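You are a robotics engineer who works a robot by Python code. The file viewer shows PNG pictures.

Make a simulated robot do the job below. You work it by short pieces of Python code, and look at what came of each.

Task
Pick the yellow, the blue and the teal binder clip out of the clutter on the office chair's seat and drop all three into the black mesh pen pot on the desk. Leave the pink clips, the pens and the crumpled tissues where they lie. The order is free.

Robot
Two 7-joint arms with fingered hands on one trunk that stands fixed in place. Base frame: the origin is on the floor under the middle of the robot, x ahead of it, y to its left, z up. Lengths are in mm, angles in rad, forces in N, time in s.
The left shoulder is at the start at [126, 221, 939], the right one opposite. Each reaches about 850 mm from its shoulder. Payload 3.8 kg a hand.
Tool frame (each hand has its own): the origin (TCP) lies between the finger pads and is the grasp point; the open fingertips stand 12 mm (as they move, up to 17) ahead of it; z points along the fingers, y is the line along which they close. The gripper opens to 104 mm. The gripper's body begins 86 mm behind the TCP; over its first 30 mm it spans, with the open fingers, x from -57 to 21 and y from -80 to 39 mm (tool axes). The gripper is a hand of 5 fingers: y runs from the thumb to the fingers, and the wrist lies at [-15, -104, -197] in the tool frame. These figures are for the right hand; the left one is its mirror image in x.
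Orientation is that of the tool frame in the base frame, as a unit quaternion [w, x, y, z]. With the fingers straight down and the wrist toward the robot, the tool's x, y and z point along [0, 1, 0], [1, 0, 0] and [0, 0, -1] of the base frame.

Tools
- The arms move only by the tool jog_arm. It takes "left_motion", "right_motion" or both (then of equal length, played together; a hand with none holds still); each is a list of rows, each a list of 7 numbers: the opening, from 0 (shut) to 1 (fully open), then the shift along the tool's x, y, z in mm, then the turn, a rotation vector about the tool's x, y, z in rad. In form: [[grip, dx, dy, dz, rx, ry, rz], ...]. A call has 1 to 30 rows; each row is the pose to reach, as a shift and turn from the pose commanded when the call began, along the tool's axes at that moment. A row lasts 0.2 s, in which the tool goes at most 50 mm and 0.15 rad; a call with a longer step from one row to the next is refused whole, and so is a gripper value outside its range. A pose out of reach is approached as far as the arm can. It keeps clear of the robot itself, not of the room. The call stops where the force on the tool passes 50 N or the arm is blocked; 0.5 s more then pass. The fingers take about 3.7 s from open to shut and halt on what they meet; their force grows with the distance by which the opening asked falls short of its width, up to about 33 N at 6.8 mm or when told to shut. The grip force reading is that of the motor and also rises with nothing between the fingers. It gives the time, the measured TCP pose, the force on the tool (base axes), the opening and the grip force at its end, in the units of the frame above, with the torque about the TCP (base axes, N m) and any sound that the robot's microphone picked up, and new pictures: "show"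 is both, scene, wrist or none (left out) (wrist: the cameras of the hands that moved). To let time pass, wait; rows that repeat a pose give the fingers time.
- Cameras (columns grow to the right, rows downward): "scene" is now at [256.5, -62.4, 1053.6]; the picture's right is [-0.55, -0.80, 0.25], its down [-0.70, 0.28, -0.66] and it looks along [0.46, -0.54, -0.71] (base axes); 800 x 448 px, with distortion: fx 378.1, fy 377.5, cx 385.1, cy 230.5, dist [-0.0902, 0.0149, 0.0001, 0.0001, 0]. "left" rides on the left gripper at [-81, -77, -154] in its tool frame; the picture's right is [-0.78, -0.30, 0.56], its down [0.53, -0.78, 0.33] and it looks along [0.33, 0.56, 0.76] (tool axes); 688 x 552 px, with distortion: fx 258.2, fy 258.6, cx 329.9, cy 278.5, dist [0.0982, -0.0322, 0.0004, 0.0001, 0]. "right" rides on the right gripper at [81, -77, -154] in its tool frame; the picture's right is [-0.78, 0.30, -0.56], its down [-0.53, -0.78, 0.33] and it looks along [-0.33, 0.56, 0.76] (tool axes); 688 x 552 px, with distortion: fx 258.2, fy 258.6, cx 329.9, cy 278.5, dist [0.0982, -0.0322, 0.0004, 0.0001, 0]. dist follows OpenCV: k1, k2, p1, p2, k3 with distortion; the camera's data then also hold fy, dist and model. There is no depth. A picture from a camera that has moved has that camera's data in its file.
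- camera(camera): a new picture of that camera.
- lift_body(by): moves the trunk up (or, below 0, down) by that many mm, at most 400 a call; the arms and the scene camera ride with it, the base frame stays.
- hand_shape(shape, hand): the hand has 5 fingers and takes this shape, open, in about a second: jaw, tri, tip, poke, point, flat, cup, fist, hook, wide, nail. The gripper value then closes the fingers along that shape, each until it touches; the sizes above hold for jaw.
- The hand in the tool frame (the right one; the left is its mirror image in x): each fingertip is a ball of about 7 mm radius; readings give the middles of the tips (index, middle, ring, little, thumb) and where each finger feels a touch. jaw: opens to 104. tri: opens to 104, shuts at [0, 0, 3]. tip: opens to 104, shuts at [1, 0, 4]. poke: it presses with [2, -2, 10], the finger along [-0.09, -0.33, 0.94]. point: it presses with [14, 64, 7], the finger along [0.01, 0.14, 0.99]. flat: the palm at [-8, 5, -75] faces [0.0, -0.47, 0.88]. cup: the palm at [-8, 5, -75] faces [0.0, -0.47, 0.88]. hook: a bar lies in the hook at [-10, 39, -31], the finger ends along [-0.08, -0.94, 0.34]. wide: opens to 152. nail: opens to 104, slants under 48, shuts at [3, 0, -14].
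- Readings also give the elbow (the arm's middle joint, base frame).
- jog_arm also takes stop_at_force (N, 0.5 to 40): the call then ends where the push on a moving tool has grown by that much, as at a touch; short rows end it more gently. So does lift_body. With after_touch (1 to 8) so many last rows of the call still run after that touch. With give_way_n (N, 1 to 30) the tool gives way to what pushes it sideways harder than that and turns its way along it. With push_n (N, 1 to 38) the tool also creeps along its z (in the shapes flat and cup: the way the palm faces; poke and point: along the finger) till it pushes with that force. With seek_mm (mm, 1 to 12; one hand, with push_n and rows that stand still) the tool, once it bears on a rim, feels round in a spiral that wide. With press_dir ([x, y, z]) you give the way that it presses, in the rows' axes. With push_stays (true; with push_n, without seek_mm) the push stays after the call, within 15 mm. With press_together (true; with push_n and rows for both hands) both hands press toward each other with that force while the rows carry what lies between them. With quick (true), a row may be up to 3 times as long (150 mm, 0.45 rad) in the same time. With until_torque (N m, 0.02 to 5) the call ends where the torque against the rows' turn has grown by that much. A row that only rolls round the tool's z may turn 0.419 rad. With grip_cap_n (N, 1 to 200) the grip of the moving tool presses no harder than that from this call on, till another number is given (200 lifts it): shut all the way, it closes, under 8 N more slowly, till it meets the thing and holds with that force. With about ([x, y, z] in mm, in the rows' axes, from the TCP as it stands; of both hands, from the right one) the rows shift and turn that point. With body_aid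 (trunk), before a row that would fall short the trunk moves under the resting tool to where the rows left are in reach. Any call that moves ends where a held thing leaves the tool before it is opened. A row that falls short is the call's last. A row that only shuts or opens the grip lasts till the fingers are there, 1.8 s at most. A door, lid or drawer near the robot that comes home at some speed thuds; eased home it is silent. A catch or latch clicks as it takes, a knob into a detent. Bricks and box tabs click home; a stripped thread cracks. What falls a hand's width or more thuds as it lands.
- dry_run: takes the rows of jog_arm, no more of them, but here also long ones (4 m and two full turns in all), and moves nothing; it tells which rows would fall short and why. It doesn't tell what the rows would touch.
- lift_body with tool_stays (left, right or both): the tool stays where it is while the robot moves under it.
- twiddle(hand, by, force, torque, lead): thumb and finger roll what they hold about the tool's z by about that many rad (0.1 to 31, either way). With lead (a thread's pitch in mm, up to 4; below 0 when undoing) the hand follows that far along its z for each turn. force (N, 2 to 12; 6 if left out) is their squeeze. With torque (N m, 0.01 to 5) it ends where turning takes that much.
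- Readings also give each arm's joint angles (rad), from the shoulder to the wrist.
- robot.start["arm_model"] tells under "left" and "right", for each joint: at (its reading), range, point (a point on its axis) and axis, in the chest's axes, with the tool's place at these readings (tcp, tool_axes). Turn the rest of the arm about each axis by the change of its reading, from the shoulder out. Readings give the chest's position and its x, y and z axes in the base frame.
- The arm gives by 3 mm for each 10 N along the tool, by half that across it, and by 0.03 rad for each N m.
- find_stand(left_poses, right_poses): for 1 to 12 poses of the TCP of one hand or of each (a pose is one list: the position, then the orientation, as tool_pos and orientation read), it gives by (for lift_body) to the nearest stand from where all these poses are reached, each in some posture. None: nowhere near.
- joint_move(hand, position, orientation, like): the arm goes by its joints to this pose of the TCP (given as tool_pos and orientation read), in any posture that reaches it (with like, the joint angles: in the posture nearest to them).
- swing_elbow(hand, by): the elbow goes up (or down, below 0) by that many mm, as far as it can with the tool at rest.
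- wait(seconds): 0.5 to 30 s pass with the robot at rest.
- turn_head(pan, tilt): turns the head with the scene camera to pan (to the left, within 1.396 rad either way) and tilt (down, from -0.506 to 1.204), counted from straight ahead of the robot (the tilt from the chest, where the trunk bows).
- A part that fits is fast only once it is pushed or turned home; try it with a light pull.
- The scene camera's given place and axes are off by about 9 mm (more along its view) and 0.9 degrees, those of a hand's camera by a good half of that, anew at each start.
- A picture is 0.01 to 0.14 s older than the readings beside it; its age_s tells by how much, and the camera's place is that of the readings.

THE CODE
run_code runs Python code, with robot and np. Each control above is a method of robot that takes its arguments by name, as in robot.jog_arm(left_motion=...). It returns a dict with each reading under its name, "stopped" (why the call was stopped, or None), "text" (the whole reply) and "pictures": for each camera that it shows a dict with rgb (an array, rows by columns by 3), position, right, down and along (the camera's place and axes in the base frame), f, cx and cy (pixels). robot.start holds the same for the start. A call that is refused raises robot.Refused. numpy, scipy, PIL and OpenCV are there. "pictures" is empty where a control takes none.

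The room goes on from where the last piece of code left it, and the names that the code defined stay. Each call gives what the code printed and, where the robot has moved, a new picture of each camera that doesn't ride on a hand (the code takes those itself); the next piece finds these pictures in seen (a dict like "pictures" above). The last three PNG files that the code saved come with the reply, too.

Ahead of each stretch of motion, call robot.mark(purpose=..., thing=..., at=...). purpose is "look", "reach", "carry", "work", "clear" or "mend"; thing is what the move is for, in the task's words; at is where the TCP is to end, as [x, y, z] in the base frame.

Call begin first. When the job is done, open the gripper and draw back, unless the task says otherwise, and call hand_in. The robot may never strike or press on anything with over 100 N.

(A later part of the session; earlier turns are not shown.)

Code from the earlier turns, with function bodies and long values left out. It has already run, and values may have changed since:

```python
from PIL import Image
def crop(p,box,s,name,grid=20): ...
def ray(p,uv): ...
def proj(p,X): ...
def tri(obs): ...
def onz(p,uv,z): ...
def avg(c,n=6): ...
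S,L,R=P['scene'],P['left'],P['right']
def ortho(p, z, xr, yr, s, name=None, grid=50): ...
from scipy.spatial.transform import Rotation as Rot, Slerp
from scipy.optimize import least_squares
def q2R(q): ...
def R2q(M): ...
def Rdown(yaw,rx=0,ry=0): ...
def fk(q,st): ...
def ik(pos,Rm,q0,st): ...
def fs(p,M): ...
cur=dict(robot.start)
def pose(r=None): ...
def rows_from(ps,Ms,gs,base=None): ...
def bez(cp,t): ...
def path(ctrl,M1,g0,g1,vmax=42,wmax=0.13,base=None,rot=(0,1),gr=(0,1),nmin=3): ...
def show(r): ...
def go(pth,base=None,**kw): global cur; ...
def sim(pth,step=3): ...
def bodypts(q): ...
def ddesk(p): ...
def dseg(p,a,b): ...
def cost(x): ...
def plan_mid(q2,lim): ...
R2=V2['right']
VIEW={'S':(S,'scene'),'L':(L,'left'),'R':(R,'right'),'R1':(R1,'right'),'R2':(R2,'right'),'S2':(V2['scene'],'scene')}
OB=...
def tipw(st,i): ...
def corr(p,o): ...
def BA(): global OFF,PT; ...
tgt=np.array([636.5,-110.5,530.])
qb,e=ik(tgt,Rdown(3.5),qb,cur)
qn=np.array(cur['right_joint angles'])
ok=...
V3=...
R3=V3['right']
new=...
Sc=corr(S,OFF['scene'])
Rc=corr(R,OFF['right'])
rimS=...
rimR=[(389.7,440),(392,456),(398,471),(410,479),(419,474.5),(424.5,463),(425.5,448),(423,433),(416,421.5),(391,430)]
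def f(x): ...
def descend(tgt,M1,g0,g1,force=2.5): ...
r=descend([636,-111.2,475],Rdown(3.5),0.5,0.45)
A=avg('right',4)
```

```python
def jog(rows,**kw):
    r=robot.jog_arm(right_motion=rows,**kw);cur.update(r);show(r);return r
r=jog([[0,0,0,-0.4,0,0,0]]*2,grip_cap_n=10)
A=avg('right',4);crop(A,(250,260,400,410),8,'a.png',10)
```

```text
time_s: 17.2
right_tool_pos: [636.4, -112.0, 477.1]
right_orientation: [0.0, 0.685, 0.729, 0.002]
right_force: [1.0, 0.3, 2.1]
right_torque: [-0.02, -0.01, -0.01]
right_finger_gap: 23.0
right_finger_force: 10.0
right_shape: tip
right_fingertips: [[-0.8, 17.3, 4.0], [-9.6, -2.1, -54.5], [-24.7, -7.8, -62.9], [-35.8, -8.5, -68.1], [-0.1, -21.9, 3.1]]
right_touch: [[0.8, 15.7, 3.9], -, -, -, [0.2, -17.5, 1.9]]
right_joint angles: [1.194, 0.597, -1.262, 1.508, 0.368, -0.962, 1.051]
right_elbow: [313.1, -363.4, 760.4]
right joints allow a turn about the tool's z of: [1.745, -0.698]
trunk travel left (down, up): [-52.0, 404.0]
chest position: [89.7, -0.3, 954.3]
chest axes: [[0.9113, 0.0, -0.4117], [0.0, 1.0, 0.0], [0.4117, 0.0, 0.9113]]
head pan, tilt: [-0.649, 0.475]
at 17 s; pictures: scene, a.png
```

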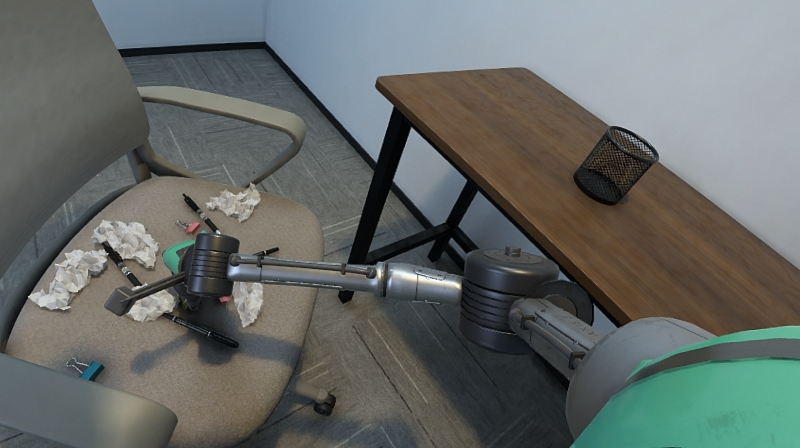

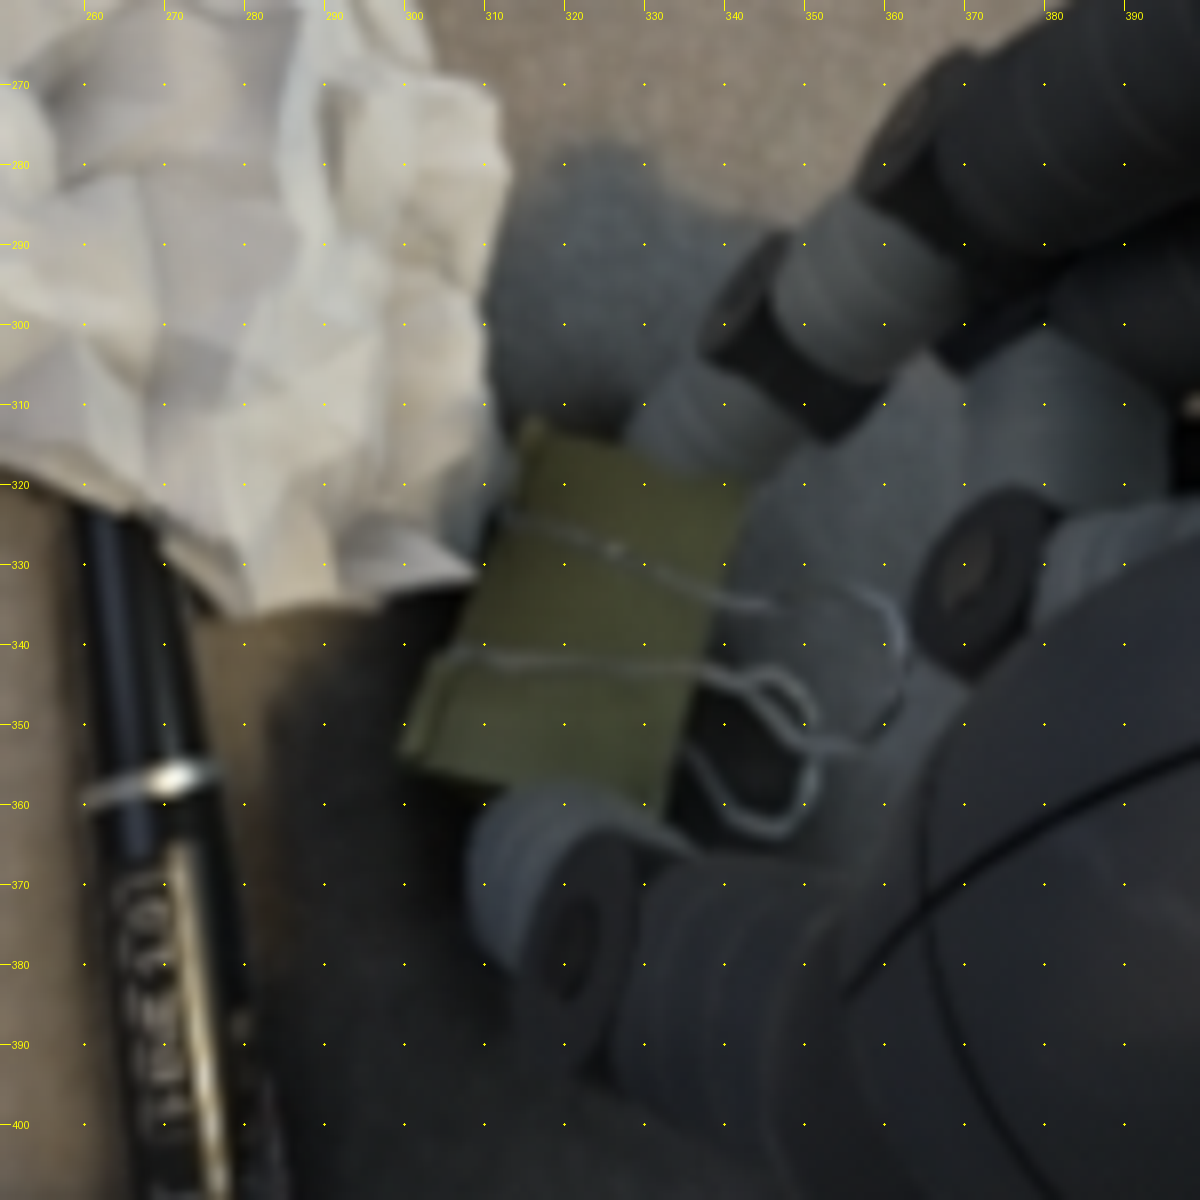

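```python
def sim(pth,step=3,q=None):
    q=np.array(cur['right_joint angles']) if q is None else q
    for i,(p,M) in enumerate(zip(pth[0],pth[1])):
        q,e=ik(p,M,q,cur);J=fk(q,cur)[2]
        if i%step==0 or i==len(pth[0])-1: print(i,p.round(),q.round(2),round(e,1),J[[3,5]].round().tolist(),'desk el/fore/tcp',round(ddesk(J[3])),round(ddesk((J[3]+J[5])/2)),round(ddesk(p)))
    return q
def cat(*ps): return (np.concatenate([np.array(p[0]) for p in ps]),sum([list(p[1]) for p in ps],[]),np.concatenate([p[2] for p in ps]))
def liftpath(steps,ctrl,M1,**kw):
    p0,M0=pose();ps=[p0+np.array(s) for s in steps]
    return cat((ps,[M0]*len(ps),np.zeros(len(ps))),path(ctrl,M1,0,0,base=(ps[-1],M0),**kw))
pt=liftpath([(0,-1.5,2),(0,-4,6),(0,-7,13),(0,-9,22)],[(636,-130,760),(560,-330,960),(420,-640,930),(392,-724,885)],Rdown(-45,-10),vmax=46)
print(len(pt[0]),Rdown(-45,-10)[:,2]);qq=sim(pt,2)
print(robot.dry_run(right_motion=rows_from(*pt))['text'])
```

```text
30 [ 0.1227878  -0.1227878  -0.98480775]
0 [ 636. -114.  479.] [ 1.2   0.6  -1.26  1.52  0.37 -0.96  1.05] 0.0 [[311.0, -364.0, 761.0], [533.0, -136.0, 676.0]] desk el/fore/tcp 160 272 408
2 [ 636. -119.  490.] [ 1.21  0.63 -1.25  1.55  0.4  -0.98  1.04] 0.0 [[310.0, -371.0, 766.0], [533.0, -141.0, 687.0]] desk el/fore/tcp 154 266 403
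4 [ 636. -121.  503.] [ 1.22  0.65 -1.24  1.59  0.41 -1.    1.03] 0.0 [[310.0, -376.0, 770.0], [532.0, -143.0, 699.0]] desk el/fore/tcp 151 263 401
6 [ 636. -123.  530.] [ 1.24  0.68 -1.22  1.66  0.43 -1.08  1.05] 0.0 [[311.0, -382.0, 778.0], [530.0, -142.0, 727.0]] desk el/fore/tcp 146 261 399
8 [ 633. -132.  585.] [ 1.29  0.73 -1.17  1.79  0.48 -1.22  1.07] 0.0 [[313.0, -396.0, 794.0], [525.0, -144.0, 780.0]] desk el/fore/tcp 139 257 390
10 [ 624. -158.  662.] [ 1.37  0.82 -1.09  1.94  0.58 -1.4   1.1 ] 0.0 [[310.0, -418.0, 821.0], [512.0, -160.0, 856.0]] desk el/fore/tcp 135 255 364
12 [ 606. -203.  738.] [ 1.44  0.96 -0.98  2.08  0.71 -1.54  1.11] 0.0 [[294.0, -446.0, 853.0], [491.0, -193.0, 929.0]] desk el/fore/tcp 140 256 319
14 [ 583. -262.  801.] [ 1.49  1.14 -0.85  2.17  0.87 -1.61  1.09] 0.0 [[261.0, -477.0, 886.0], [466.0, -241.0, 991.0]] desk el/fore/tcp 158 261 269
16 [ 554. -331.  850.] [ 1.52  1.37 -0.74  2.2   1.04 -1.59  1.04] 0.0 [[205.0, -503.0, 922.0], [436.0, -299.0, 1037.0]] desk el/fore/tcp 188 273 223
18 [ 522. -408.  884.] [ 1.55  1.65 -0.71  2.18  1.21 -1.48  0.96] 0.0 [[132.0, -514.0, 960.0], [404.0, -364.0, 1070.0]] desk el/fore/tcp 225 292 188
20 [ 488. -488.  905.] [ 1.61  1.89 -0.79  2.11  1.32 -1.35  0.83] 0.0 [[68.0, -505.0, 984.0], [372.0, -434.0, 1088.0]] desk el/fore/tcp 250 306 173
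22 [ 453. -571.  912.] [ 1.67  2.04 -0.89  1.99  1.38 -1.24  0.68] 0.0 [[26.0, -492.0, 992.0], [339.0, -505.0, 1093.0]] desk el/fore/tcp 259 308 177
24 [ 422. -646.  907.] [ 1.7   2.11 -0.98  1.85  1.41 -1.14  0.55] 0.0 [[7.0, -484.0, 992.0], [311.0, -571.0, 1086.0]] desk el/fore/tcp 260 304 172
26 [ 402. -697.  896.] [ 1.71  2.13 -1.06  1.73  1.42 -1.07  0.47] 0.0 [[3.0, -483.0, 990.0], [293.0, -614.0, 1073.0]] desk el/fore/tcp 258 296 161
28 [ 393. -721.  887.] [ 1.71  2.13 -1.1   1.67  1.42 -1.03  0.44] 0.0 [[3.0, -483.0, 988.0], [285.0, -635.0, 1063.0]] desk el/fore/tcp 256 290 152
29 [ 392. -724.  885.] [ 1.71  2.13 -1.1   1.66  1.42 -1.02  0.43] 0.0 [[3.0, -483.0, 988.0], [284.0, -638.0, 1061.0]] desk el/fore/tcp 255 289 150
every row is in reach
right fingertips at the last pose, as now bent (base frame): [[405.0, -736.0, 884.0], [377.0, -721.0, 938.0], [362.0, -728.0, 946.0], [352.0, -735.0, 951.0], [377.0, -708.0, 878.0]]
at 17 s; pictures: scene
```

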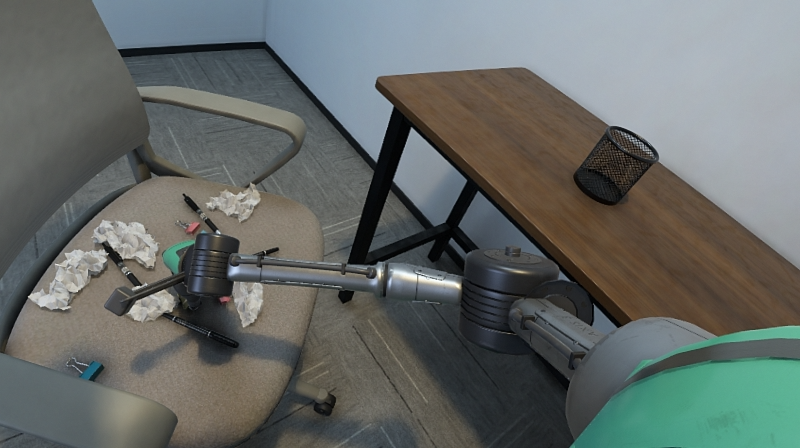

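```python
steps=[(0,-1.5,2),(0,-4,6),(0,-7,13)]
for ctrl,M1 in [([(636,-130,700),(760,-330,930),(520,-680,900),(392,-724,880)],Rdown(-30,-15)),([(636,-130,700),(760,-330,930),(520,-680,900),(392,-724,880)],Rdown(-60,-10)),([(636,-130,700),(760,-330,930),(520,-680,900),(392,-724,880)],Rdown(0,0))]:
    pt=liftpath(steps,ctrl,M1,vmax=47);print(len(pt[0]));qq=sim(pt,4)
```

```text
29
0 [ 636. -114.  479.] [ 1.2   0.6  -1.26  1.52  0.37 -0.96  1.05] 0.0 [[311.0, -364.0, 761.0], [533.0, -136.0, 676.0]] desk el/fore/tcp 160 272 408
4 [ 637. -120.  504.] [ 1.22  0.65 -1.24  1.59  0.41 -1.01  1.04] 0.0 [[311.0, -375.0, 770.0], [532.0, -141.0, 701.0]] desk el/fore/tcp 151 264 402
8 [ 647. -149.  613.] [ 1.33  0.77 -1.14  1.8   0.53 -1.22  1.03] 0.0 [[313.0, -405.0, 807.0], [534.0, -161.0, 806.0]] desk el/fore/tcp 137 250 373
12 [ 658. -259.  758.] [ 1.49  1.01 -0.95  1.89  0.79 -1.36  0.9 ] 0.0 [[287.0, -457.0, 869.0], [536.0, -254.0, 945.0]] desk el/fore/tcp 149 240 264
16 [ 627. -414.  849.] [ 1.54  1.37 -0.8   1.86  1.06 -1.3   0.7 ] 0.0 [[206.0, -503.0, 922.0], [497.0, -392.0, 1030.0]] desk el/fore/tcp 187 252 157
20 [ 548. -575.  888.] [ 1.55  1.8  -0.86  1.76  1.37 -1.05  0.45] 0.0 [[95.0, -511.0, 974.0], [412.0, -534.0, 1060.0]] desk el/fore/tcp 240 282 153
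24 [ 441. -696.  887.] [ 1.68  2.08 -1.1   1.64  1.64 -0.87  0.12] 0.0 [[16.0, -489.0, 988.0], [302.0, -639.0, 1053.0]] desk el/fore/tcp 255 285 152
28 [ 392. -724.  880.] [ 1.75  2.18 -1.19  1.63  1.72 -0.83  0.01] 0.0 [[-13.0, -476.0, 984.0], [253.0, -661.0, 1044.0]] desk el/fore/tcp 253 279 145
29
0 [ 636. -114.  479.] [ 1.2   0.6  -1.26  1.52  0.37 -0.96  1.05] 0.0 [[311.0, -364.0, 761.0], [533.0, -136.0, 676.0]] desk el/fore/tcp 160 272 408
4 [ 637. -120.  504.] [ 1.22  0.64 -1.24  1.59  0.4  -1.02  1.05] 0.0 [[311.0, -374.0, 769.0], [532.0, -140.0, 701.0]] desk el/fore/tcp 152 265 402
8 [ 647. -149.  613.] [ 1.33  0.74 -1.14  1.78  0.51 -1.29  1.09] 0.0 [[318.0, -398.0, 804.0], [536.0, -152.0, 808.0]] desk el/fore/tcp 142 257 373
12 [ 658. -259.  758.] [ 1.5   0.93 -0.95  1.86  0.72 -1.53  1.04] 0.0 [[305.0, -442.0, 862.0], [544.0, -233.0, 949.0]] desk el/fore/tcp 151 251 264
16 [ 627. -414.  849.] [ 1.57  1.23 -0.79  1.83  0.88 -1.58  0.94] 0.0 [[242.0, -489.0, 909.0], [517.0, -359.0, 1036.0]] desk el/fore/tcp 177 257 157
20 [ 548. -575.  888.] [ 1.55  1.63 -0.77  1.77  1.05 -1.43  0.87] 0.0 [[138.0, -514.0, 956.0], [447.0, -493.0, 1069.0]] desk el/fore/tcp 221 278 153
24 [ 441. -696.  887.] [ 1.59  1.98 -0.96  1.71  1.18 -1.2   0.82] 0.0 [[46.0, -499.0, 991.0], [353.0, -592.0, 1064.0]] desk el/fore/tcp 257 292 152
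28 [ 392. -724.  880.] [ 1.63  2.11 -1.06  1.73  1.21 -1.13  0.82] 0.0 [[12.0, -486.0, 997.0], [310.0, -613.0, 1056.0]] desk el/fore/tcp 265 292 145
29
0 [ 636. -114.  479.] [ 1.2   0.6  -1.26  1.52  0.37 -0.96  1.05] 0.0 [[311.0, -364.0, 761.0], [533.0, -136.0, 676.0]] desk el/fore/tcp 160 272 408
4 [ 637. -120.  504.] [ 1.22  0.65 -1.24  1.59  0.42 -1.01  1.03] 0.0 [[311.0, -375.0, 770.0], [533.0, -142.0, 701.0]] desk el/fore/tcp 151 263 402
8 [ 647. -149.  613.] [ 1.35  0.78 -1.15  1.77  0.62 -1.18  0.93] 0.0 [[314.0, -408.0, 812.0], [543.0, -170.0, 810.0]] desk el/fore/tcp 138 245 373
12 [ 658. -259.  758.] [ 1.53  1.02 -0.95  1.8   1.   -1.31  0.64] 0.0 [[289.0, -457.0, 876.0], [554.0, -279.0, 955.0]] desk el/fore/tcp 155 237 264
16 [ 627. -414.  849.] [ 1.6   1.29 -0.79  1.66  1.32 -1.35  0.27] 0.0 [[226.0, -496.0, 919.0], [523.0, -433.0, 1046.0]] desk el/fore/tcp 186 254 157
20 [ 548. -575.  888.] [ 1.6   1.57 -0.74  1.42  1.61 -1.36 -0.17] 0.0 [[153.0, -513.0, 950.0], [443.0, -592.0, 1085.0]] desk el/fore/tcp 216 283 153
24 [ 441. -696.  887.] [ 1.62  1.77 -0.83  1.15  1.84 -1.39 -0.57] 0.0 [[100.0, -512.0, 970.0], [336.0, -711.0, 1084.0]] desk el/fore/tcp 235 292 152
28 [ 392. -724.  880.] [ 1.65  1.85 -0.93  1.1   1.93 -1.4  -0.7 ] 0.0 [[76.0, -508.0, 975.0], [288.0, -739.0, 1077.0]] desk el/fore/tcp 240 291 145
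at 17 s; pictures: none, as the robot has not moved
```

```python
pt=liftpath(steps,[(636,-130,720),(690,-330,940),(470,-660,910),(391,-725,880)],Rdown(-40,0),vmax=47);print(len(pt[0]));qq=sim(pt,7)
t=robot.dry_run(right_motion=rows_from(*pt))['text'];print(t)
if t.startswith('every'):
    robot.mark(purpose='carry',thing='yellow binder clip',at=[391,-725,842])
    r=go(pt)
    V4={c:avg(c,4) for c in ['scene','right']}; V4['st']=dict(cur)
    crop(V4['right'],(180,240,460,500),5,'a.png',10)
    crop(V4['scene'],(560,40,720,220),7,'b.png',10)
```

```text
29
0 [ 636. -114.  479.] [ 1.2   0.6  -1.26  1.52  0.37 -0.96  1.05] 0.0 [[311.0, -364.0, 761.0], [533.0, -136.0, 676.0]] desk el/fore/tcp 160 272 408
7 [ 638. -133.  576.] [ 1.29  0.72 -1.18  1.74  0.5  -1.19  1.05] 0.0 [[315.0, -393.0, 793.0], [533.0, -147.0, 773.0]] desk el/fore/tcp 141 256 389
14 [ 617. -317.  815.] [ 1.54  1.15 -0.83  1.93  0.99 -1.54  0.89] 0.0 [[260.0, -479.0, 896.0], [512.0, -303.0, 1012.0]] desk el/fore/tcp 166 255 220
21 [ 495. -593.  897.] [ 1.58  1.8  -0.8   1.7   1.41 -1.36  0.49] 0.0 [[93.0, -511.0, 975.0], [398.0, -551.0, 1094.0]] desk el/fore/tcp 240 299 162
28 [ 391. -725.  880.] [ 1.65  2.01 -1.    1.47  1.55 -1.21  0.22] 0.0 [[36.0, -496.0, 987.0], [301.0, -669.0, 1077.0]] desk el/fore/tcp 253 297 145
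every row is in reach
right fingertips at the last pose, as now bent (base frame): [[405.0, -736.0, 876.0], [383.0, -729.0, 935.0], [370.0, -738.0, 943.0], [362.0, -747.0, 949.0], [374.0, -710.0, 877.0]]
time_s: 23.4
right_tool_pos: [391.0, -724.8, 879.3]
right_orientation: [0.0, 0.907, 0.422, -0.001]
right_force: [-0.2, 0.2, -0.1]
right_torque: [0.0, 0.01, 0.02]
right_finger_gap: 23.3
right_finger_force: 10.2
right_shape: tip
right_fingertips: [[-0.8, 17.3, 4.0], [-8.9, -2.0, -59.6], [-25.4, -4.5, -65.5], [-36.8, -5.4, -70.0], [0.2, -21.1, 2.7]]
right_touch: [[-0.1, 14.9, 2.3], -, -, -, [0.1, -16.9, 3.0]]
right_joint angles: [1.597, 2.025, -0.99, 1.475, 1.581, -1.176, 0.227]
right_elbow: [32.0, -497.0, 996.4]
right joints allow a turn about the tool's z of: [1.396, -1.222]
trunk travel left (down, up): [-52.0, 404.0]
chest position: [88.8, -0.4, 956.6]
chest axes: [[0.9122, 0.0001, -0.4097], [0.0, 1.0, 0.0002], [0.4097, -0.0002, 0.9122]]
head pan, tilt: [-0.649, 0.475]
at 23 s; pictures: scene, a.png, b.png
```

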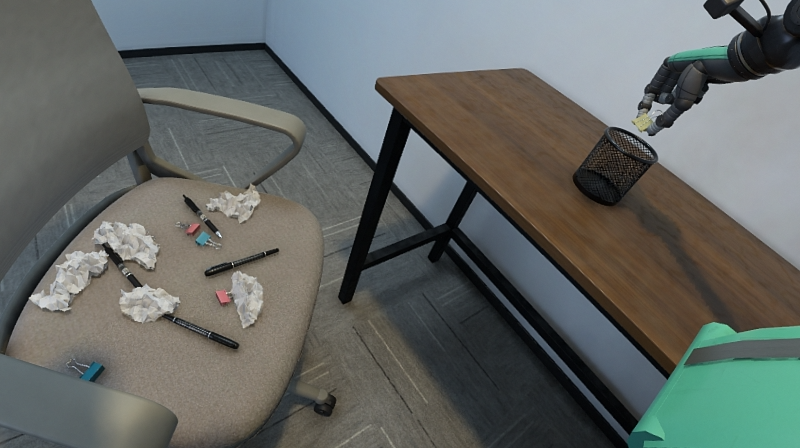

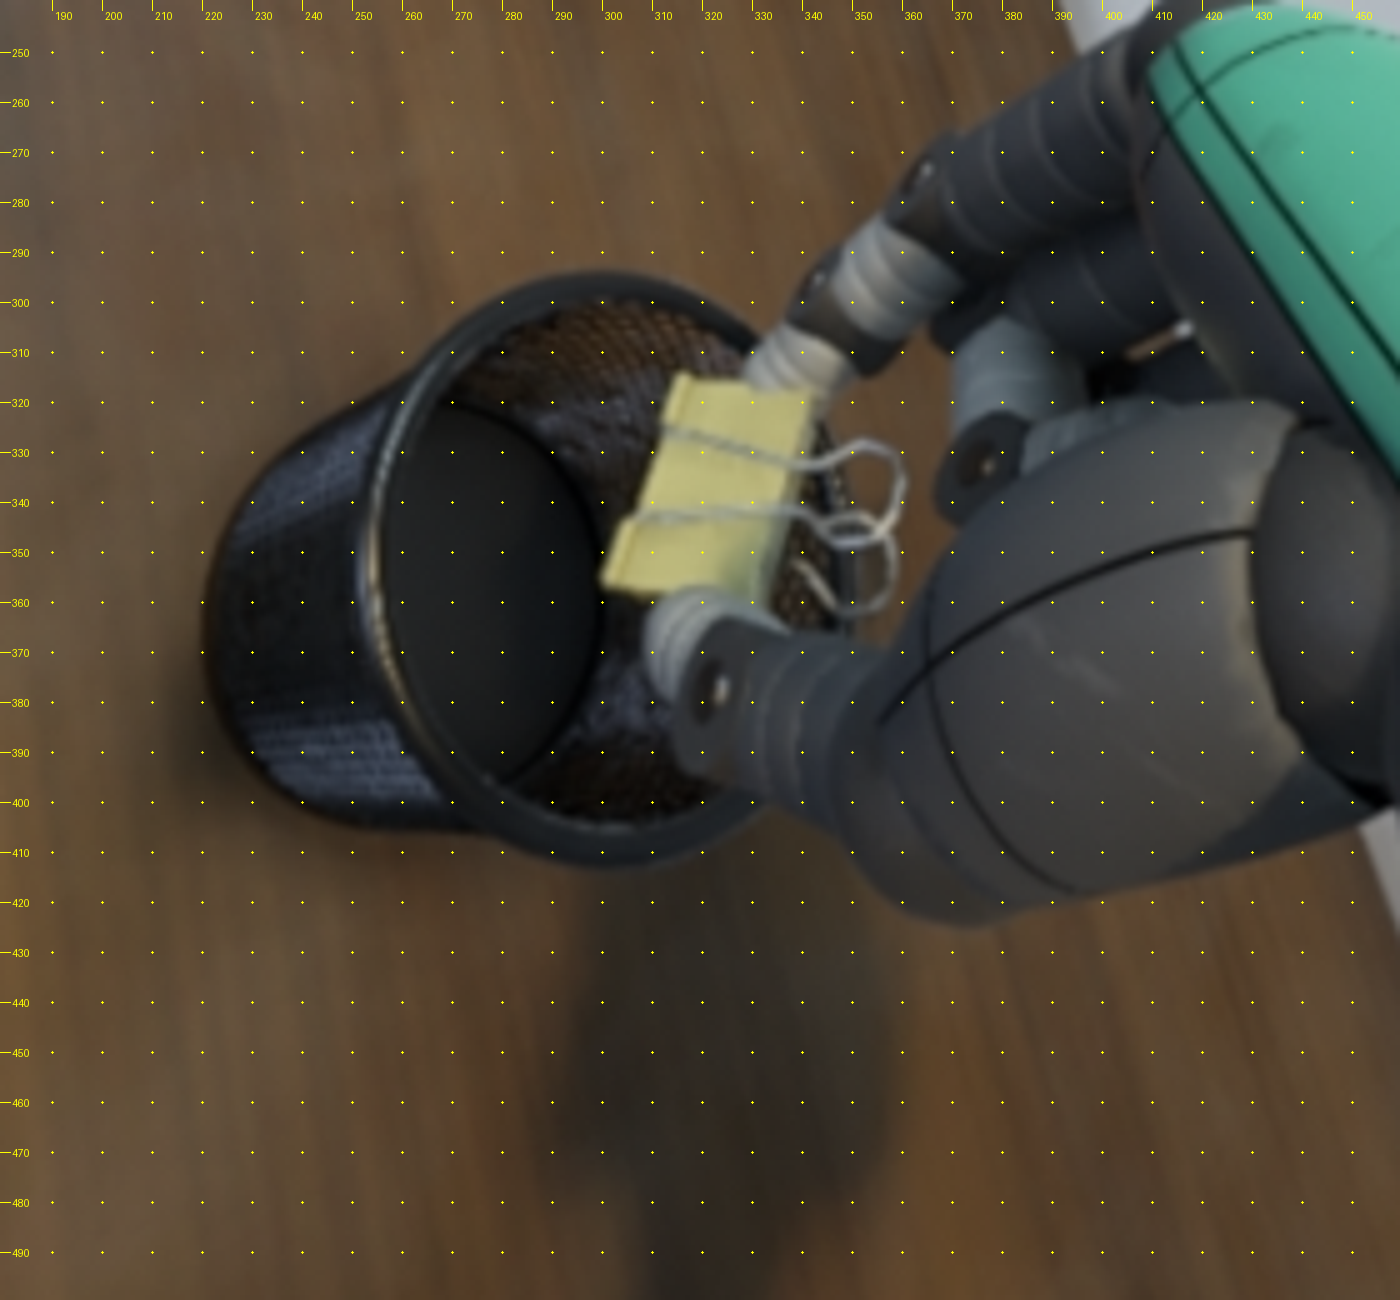

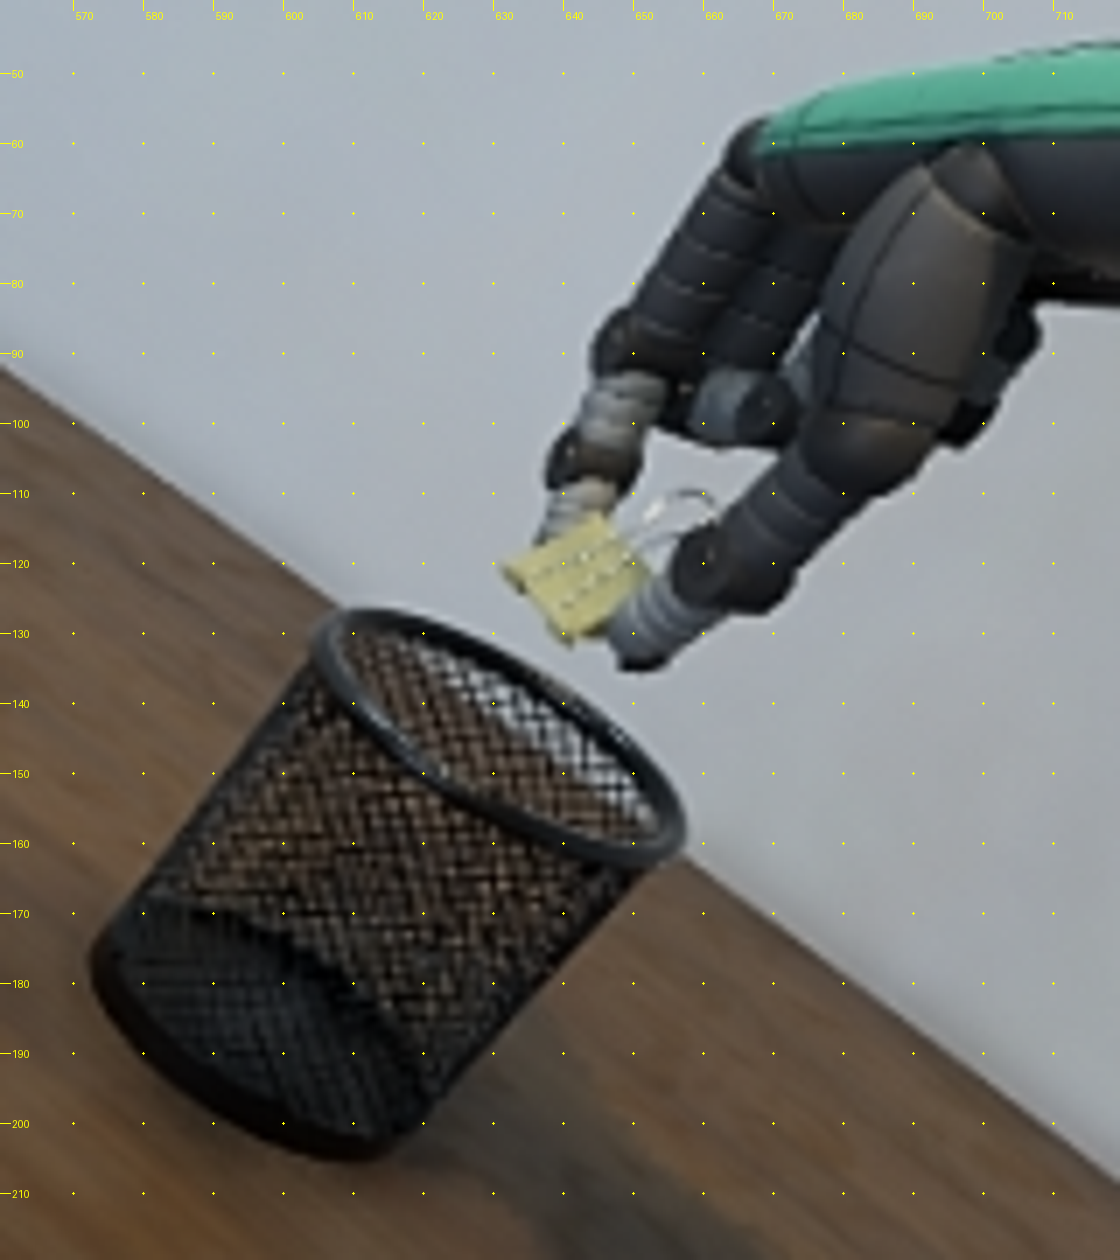

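```python
R4c=corr(V4['right'],OFF['right'])
rim4=[(300,296.5),(280,302),(266,314),(257,330),(254,350),(256.5,372),(266,392),(282,405),(302,409),(322,404),(347.5,350),(345,333),(327,306),(315,299)]
def f(x,vs):
    return [np.linalg.norm((lambda o,d:o+d*(x[2]-o[2])/d[2])(*ray(c,u))[:2]-x[:2])-x[3] for c,us in vs for u in us]
for vs in [((Sc,rimS),(Rc,rimR),(R4c,rim4)),((Rc,rimR),(R4c,rim4)),((Sc,rimS),(R4c,rim4))]:
    r=least_squares(f,[389,-730,830,42],args=(vs,));print(r.x.round(1),np.abs(r.fun).max().round(1))
print(proj(corr(V4['scene'],OFF['scene']),[tipw(cur,0),tipw(cur,4)]))
```

```text
[ 388.9 -725.9  835.9   42.9] 4.5
[ 387.6 -725.7  836.6   42.5] 1.4
[ 389.  -725.8  835.9   43. ] 4.3
[[644.63058751 117.89329344]
 [655.20486562 130.19246201]]
at 23 s; pictures: none, as the robot has not moved
```

```python
POT=np.array([388,-726,836.5])
robot.mark(purpose='carry',thing='yellow binder clip',at=[392.5,-726,838])
r=go(path([(392.5,-726,838)],Rdown(-40),0,0,vmax=14))
robot.mark(purpose='clear',thing='yellow binder clip',at=[392.5,-726,838])
r=jog([[0.4,0,0,0,0,0,0]])
V5={c:avg(c,4) for c in ['scene','right','left']}; V5['st']=dict(cur)
crop(V5['right'],(200,240,460,480),4,'a.png',20)
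crop(V5['scene'],(560,60,720,220),6,'b.png',20)
crop(V5['scene'],(160,200,240,265),16,'c.png',5)
```

```text
time_s: 25.3
right_tool_pos: [393.4, -725.5, 840.4]
right_orientation: [0.001, 0.907, 0.422, -0.001]
right_force: [0.2, -0.5, 0.1]
right_torque: [0.0, -0.03, 0.0]
right_finger_gap: 22.4
right_finger_force: 9.8
right_shape: tip
right_fingertips: [[-0.8, 17.3, 4.0], [-8.9, -2.0, -59.6], [-25.4, -4.5, -65.5], [-36.8, -5.4, -70.0], [1.2, -20.3, 3.3]]
right_touch: [[-0.8, 14.5, 2.7], -, -, -, [0.6, -17.2, 3.6]]
right_joint angles: [1.604, 2.047, -1.112, 1.517, 1.587, -1.059, 0.25]
right_elbow: [25.8, -493.3, 995.0]
right joints allow a turn about the tool's z of: [1.396, -1.222]
trunk travel left (down, up): [-52.0, 404.0]
chest position: [88.9, -0.4, 956.6]
chest axes: [[0.9122, 0.0001, -0.4098], [0.0, 1.0, 0.0002], [0.4098, -0.0002, 0.9122]]
head pan, tilt: [-0.649, 0.475]
time_s: 27.0
right_tool_pos: [393.4, -725.3, 840.1]
right_orientation: [0.001, 0.907, 0.422, -0.001]
right_force: [0.9, -0.2, -0.4]
right_mean force: [0.12, 0.05, -0.18]
right_torque: [0.0, -0.02, -0.02]
right_finger_gap: 39.9
right_finger_force: 0.1
right_shape: tip
right_fingertips: [[0.4, 28.3, 4.1], [-9.3, -3.9, -47.0], [-24.5, -6.7, -57.0], [-35.8, -9.2, -61.9], [0.1, -28.1, 2.7]]
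right_joint angles: [1.604, 2.047, -1.112, 1.517, 1.588, -1.059, 0.25]
right_elbow: [25.8, -493.3, 995.0]
right joints allow a turn about the tool's z of: [1.396, -1.222]
trunk travel left (down, up): [-52.0, 404.0]
chest position: [88.9, -0.4, 956.6]
chest axes: [[0.9122, 0.0001, -0.4098], [0.0, 1.0, 0.0002], [0.4098, -0.0002, 0.9122]]
head pan, tilt: [-0.649, 0.475]
at 27 s; pictures: scene, a.png, b.png, c.png
```

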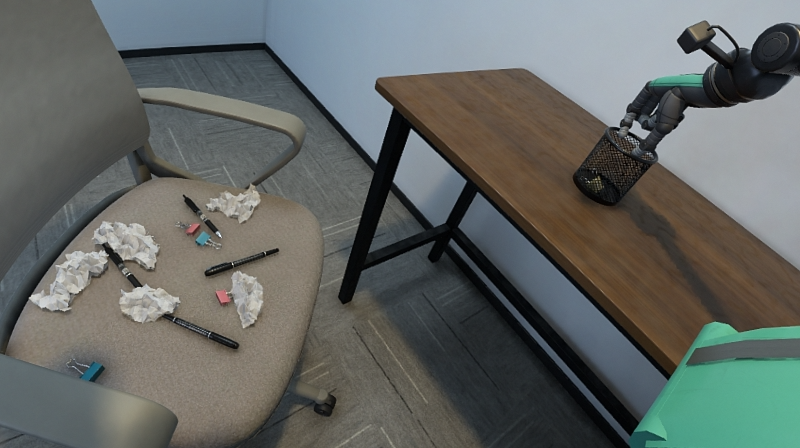

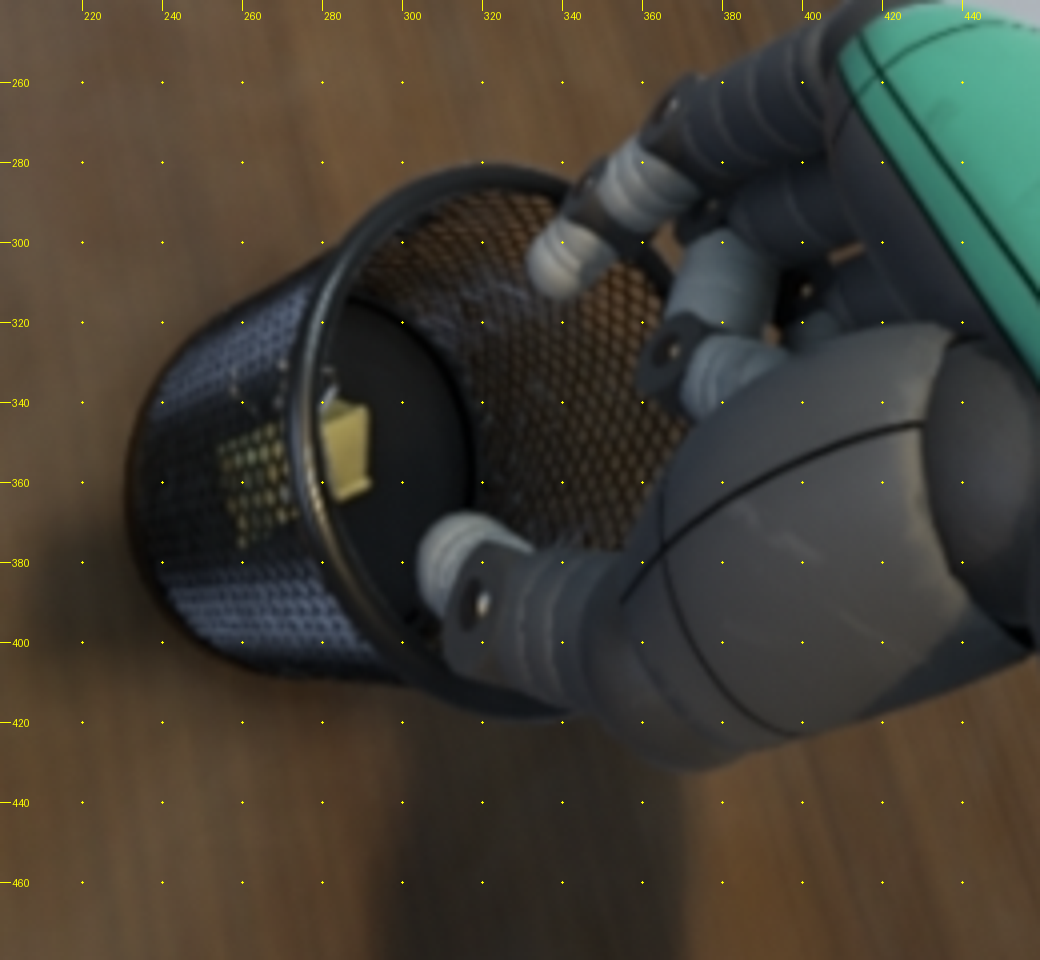

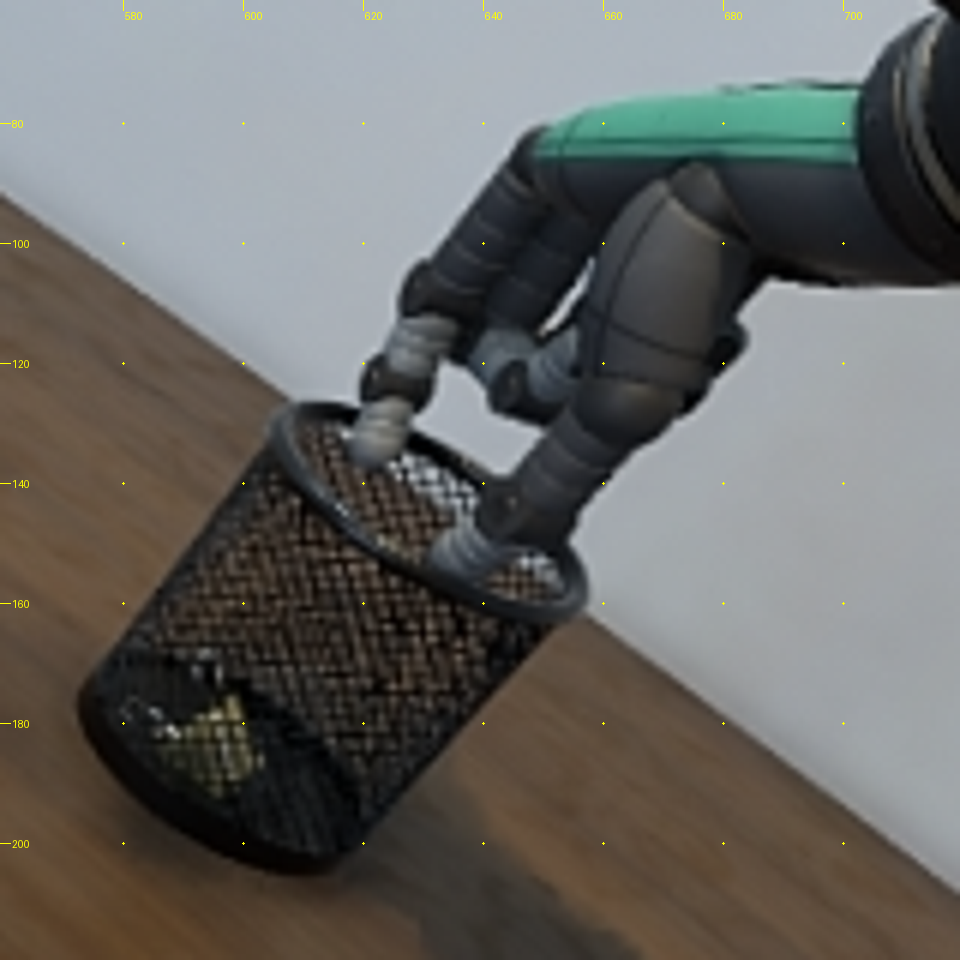

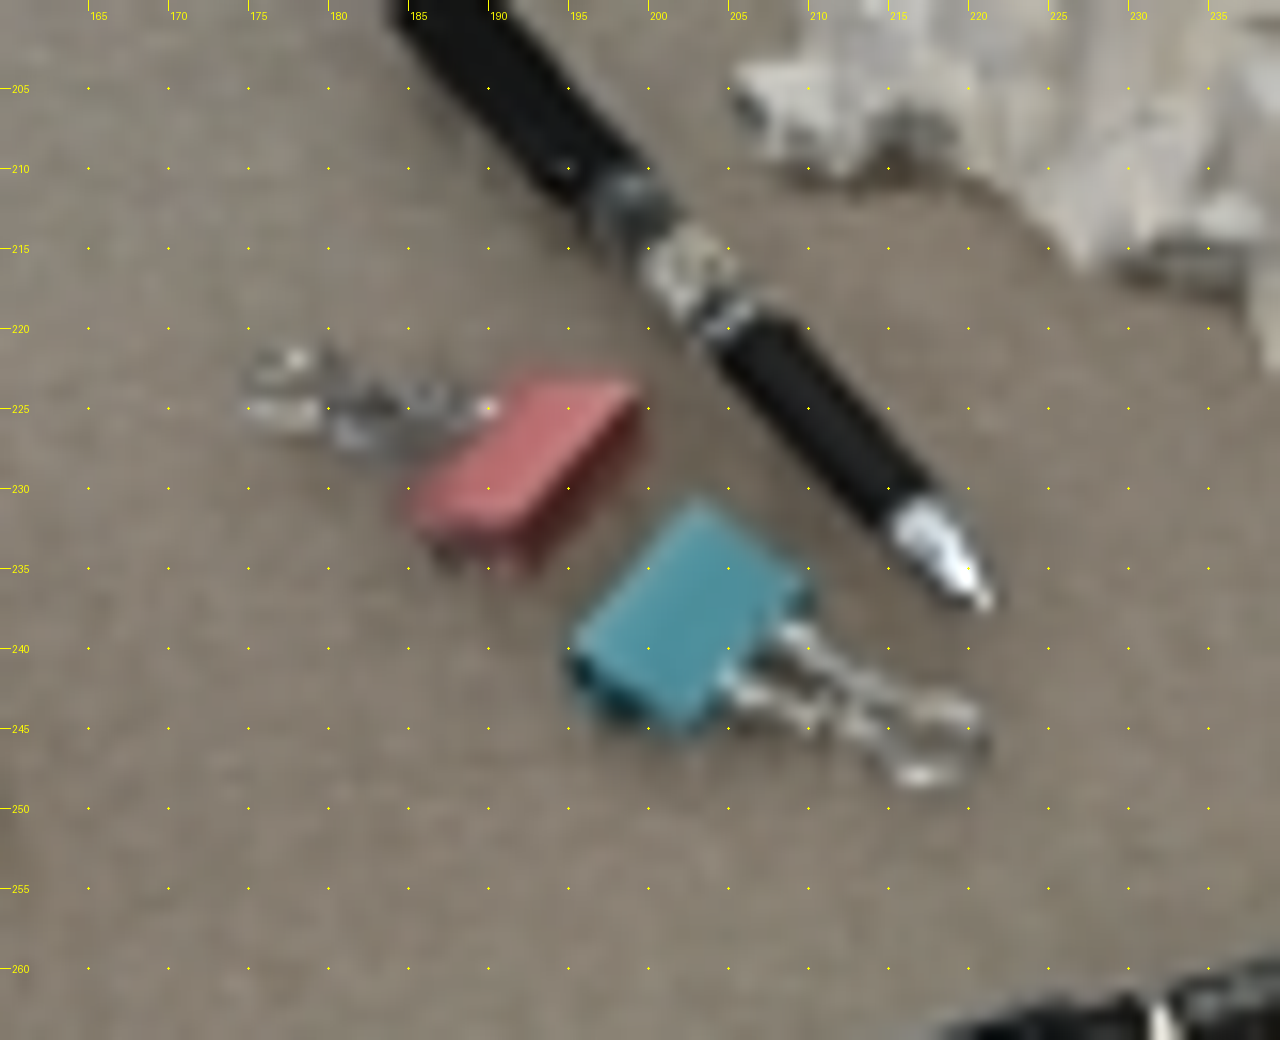

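```python
Lc=corr(L,OFF['left']);R2c=corr(R2,OFF['right'])
B={}
for k,(s,l,r2) in dict(bl=((194.7,239),(456,270),(260.3,290.8)),br=((202.7,230),(460,262.3),(273.3,291.5)),lr=((210,235),(465.5,264),(272.3,301)),ll=((202,244.8),(461.3,272.8),(259.3,300))).items():
    B[k],e=tri([(Sc,s),(Lc,l),(R2c,r2)]);print(k,B[k],e)
d=B['br']-B['bl']+B['lr']-B['ll'];print(np.degrees(np.arctan2(d[1],d[0])),np.linalg.norm(d)/2)
ims=[ortho(c,469,(700,820),(-230,-110),5,None,10) for c in (Lc,R2c)]
o=Image.new('RGB',(1200,600));o.paste(ims[0],(0,0));o.paste(ims[1],(600,0));o.save('a.png')
def outpath(ctrl,M1,g0,g1,up=((0,0,5),(0,0,16),(0,0,32)),**kw):
    p0,M0=pose();ps=[p0+np.array(s) for s in up]
    return cat((ps,[M0]*len(ps),np.full(len(ps),g0)),path(ctrl,M1,g0,g1,base=(ps[-1],M0),**kw))
Mb=Rdown(-52,0,22)
pt=path([(393,-725,960),(470,-640,940),(640,-250,900),(735,-178,700),(748,-171,520)],Mb,0.4,0.34,vmax=47)
print(len(pt[0]),pt[0][:8].round());qq=sim(pt,3)
sim(([np.array([751,-170,475.])],[Mb]),q=qq)
print(robot.dry_run(right_motion=rows_from(*cat(pt,([np.array([751,-170,473.])],[Mb],[0.34]))))['text'])
```

```text
bl [ 745.6 -157.8  474.5] [0.3, 0.8, 0.7]
br [ 761.  -178.1  475.7] [1.3, 1.3, 1.4]
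lr [ 752.8 -188.4  462.7] [1.3, 0.7, 1.3]
ll [ 734.8 -166.6  463.8] [0.9, 0.9, 1.2]
-51.57330319234378 26.86996464456177
26 [[ 393. -725.  844.]
 [ 394. -725.  854.]
 [ 396. -722.  871.]
 [ 404. -711.  892.]
 [ 418. -689.  909.]
 [ 438. -656.  916.]
 [ 461. -618.  917.]
 [ 484. -578.  913.]]
0 [ 393. -725.  844.] [ 1.6   2.04 -1.1   1.51  1.59 -1.07  0.25] 0.0 [[29.0, -493.0, 994.0], [304.0, -669.0, 1041.0]] desk el/fore/tcp 261 283 109
3 [ 404. -711.  892.] [ 1.58  2.01 -0.93  1.49  1.57 -1.21  0.29] 0.0 [[39.0, -496.0, 997.0], [311.0, -657.0, 1089.0]] desk el/fore/tcp 263 308 157
6 [ 461. -618.  917.] [ 1.53  1.92 -0.76  1.7   1.46 -1.34  0.63] 0.0 [[62.0, -503.0, 996.0], [363.0, -568.0, 1112.0]] desk el/fore/tcp 261 319 182
9 [ 528. -500.  895.] [ 1.49  1.69 -0.67  1.91  1.26 -1.48  1.03] 0.0 [[123.0, -514.0, 968.0], [424.0, -455.0, 1088.0]] desk el/fore/tcp 233 295 162
12 [ 594. -388.  850.] [ 1.51  1.32 -0.73  1.98  0.98 -1.64  1.34] 0.0 [[217.0, -499.0, 917.0], [482.0, -347.0, 1039.0]] desk el/fore/tcp 183 262 176
15 [ 656. -287.  780.] [ 1.5   0.98 -0.89  1.88  0.71 -1.65  1.56] 0.0 [[294.0, -451.0, 870.0], [538.0, -251.0, 967.0]] desk el/fore/tcp 152 251 239
18 [ 710. -210.  681.] [ 1.43  0.7  -1.04  1.63  0.48 -1.5   1.73] 0.0 [[336.0, -389.0, 825.0], [585.0, -177.0, 864.0]] desk el/fore/tcp 160 263 312
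21 [ 741. -176.  576.] [ 1.34  0.51 -1.13  1.33  0.31 -1.26  1.86] 0.0 [[346.0, -341.0, 789.0], [610.0, -147.0, 755.0]] desk el/fore/tcp 189 281 346
24 [ 748. -171.  524.] [ 1.3   0.43 -1.16  1.17  0.25 -1.13  1.92] 0.0 [[346.0, -319.0, 773.0], [614.0, -143.0, 701.0]] desk el/fore/tcp 207 291 351
25 [ 748. -171.  520.] [ 1.3   0.43 -1.16  1.15  0.24 -1.12  1.92] 0.0 [[346.0, -318.0, 772.0], [615.0, -143.0, 697.0]] desk el/fore/tcp 208 292 351
0 [ 751. -170.  475.] [ 1.28  0.34 -1.19  0.97  0.2  -1.    1.96] 0.0 [[347.0, -294.0, 762.0], [618.0, -142.0, 652.0]] desk el/fore/tcp 230 304 352
every row is in reach
right fingertips at the last pose, as now bent (base frame): [[768.0, -189.0, 471.0], [727.0, -181.0, 515.0], [710.0, -190.0, 518.0], [699.0, -196.0, 518.0], [733.0, -144.0, 472.0]]
at 27 s; pictures: scene, a.png
```

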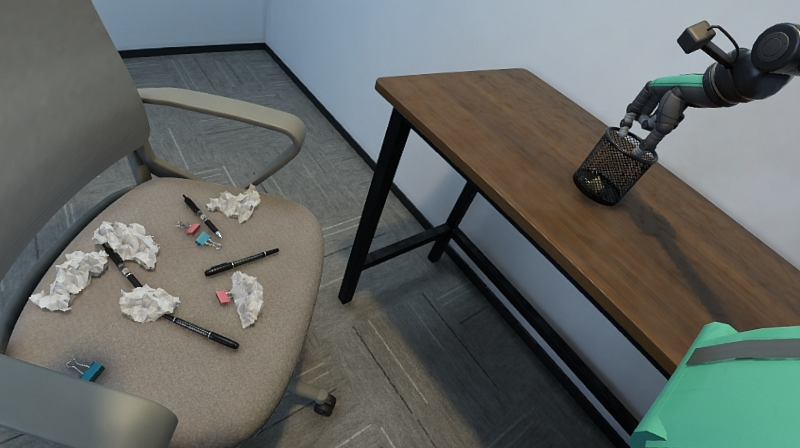

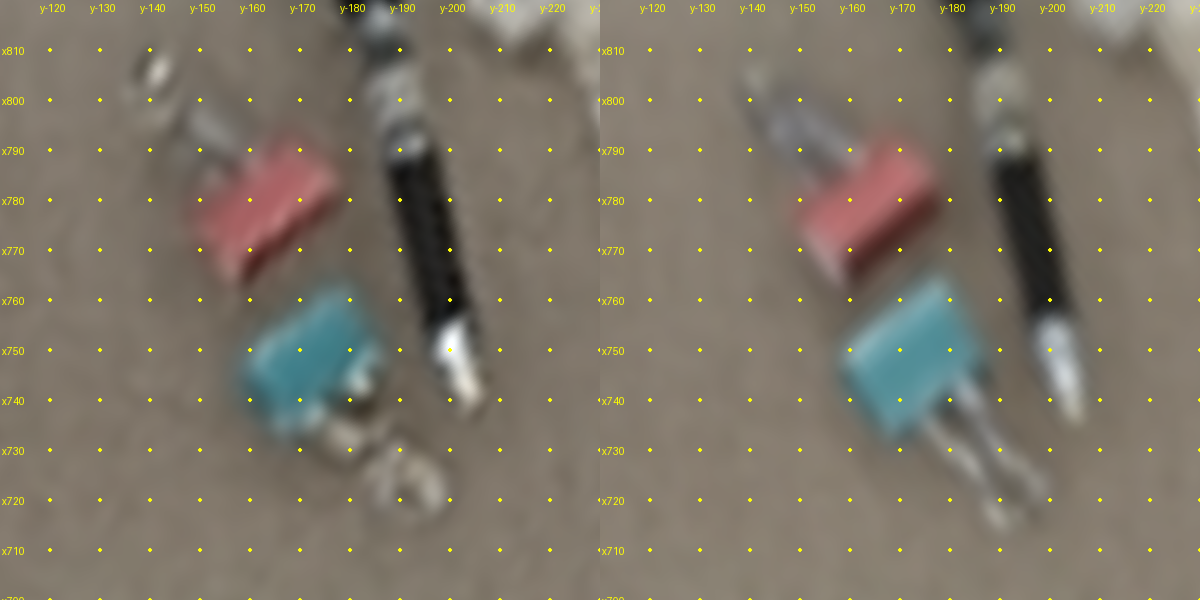

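```python
Mb=Rdown(-52,0,21)
pt=path([(393,-725,960),(470,-640,940),(640,-250,900),(735,-175,700),(747,-168,510)],Mb,0.4,0.33,vmax=47,rot=(0.1,0.95))
robot.mark(purpose='reach',thing='blue binder clip',at=[747,-168,474])
r=go(pt)
V6={c:avg(c,4) for c in ['scene','right','left']}; V6['st']=dict(cur)
crop(V6['right'],(0,0,688,552),2,'a.png',50)
crop(V6['right'],(260,250,410,420),8,'b.png',10)
crop(V6['scene'],(140,170,280,290),8,'c.png',10)
```

```text
time_s: 32.6
right_tool_pos: [744.2, -165.0, 510.8]
right_orientation: [-0.061, 0.929, 0.322, 0.172]
right_force: [1.0, -0.5, -0.2]
right_torque: [-0.01, -0.03, 0.01]
right_finger_gap: 32.6
right_finger_force: 0.0
right_shape: tip
right_fingertips: [[-0.4, 25.2, 3.7], [-9.3, -3.9, -47.0], [-24.3, -7.0, -55.6], [-36.0, -8.0, -62.1], [0.9, -24.5, 3.1]]
right_joint angles: [1.269, 0.4, -1.117, 1.145, 0.209, -1.138, 1.894]
right_elbow: [343.0, -310.5, 762.9]
right joints allow a turn about the tool's z of: [0.873, -2.094]
trunk travel left (down, up): [-52.0, 404.0]
chest position: [90.0, 0.3, 956.1]
chest axes: [[0.9114, 0.0, -0.4115], [0.0, 1.0, 0.0], [0.4115, 0.0, 0.9114]]
head pan, tilt: [-0.649, 0.475]
at 33 s; pictures: scene, a.png, b.png, c.png
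```

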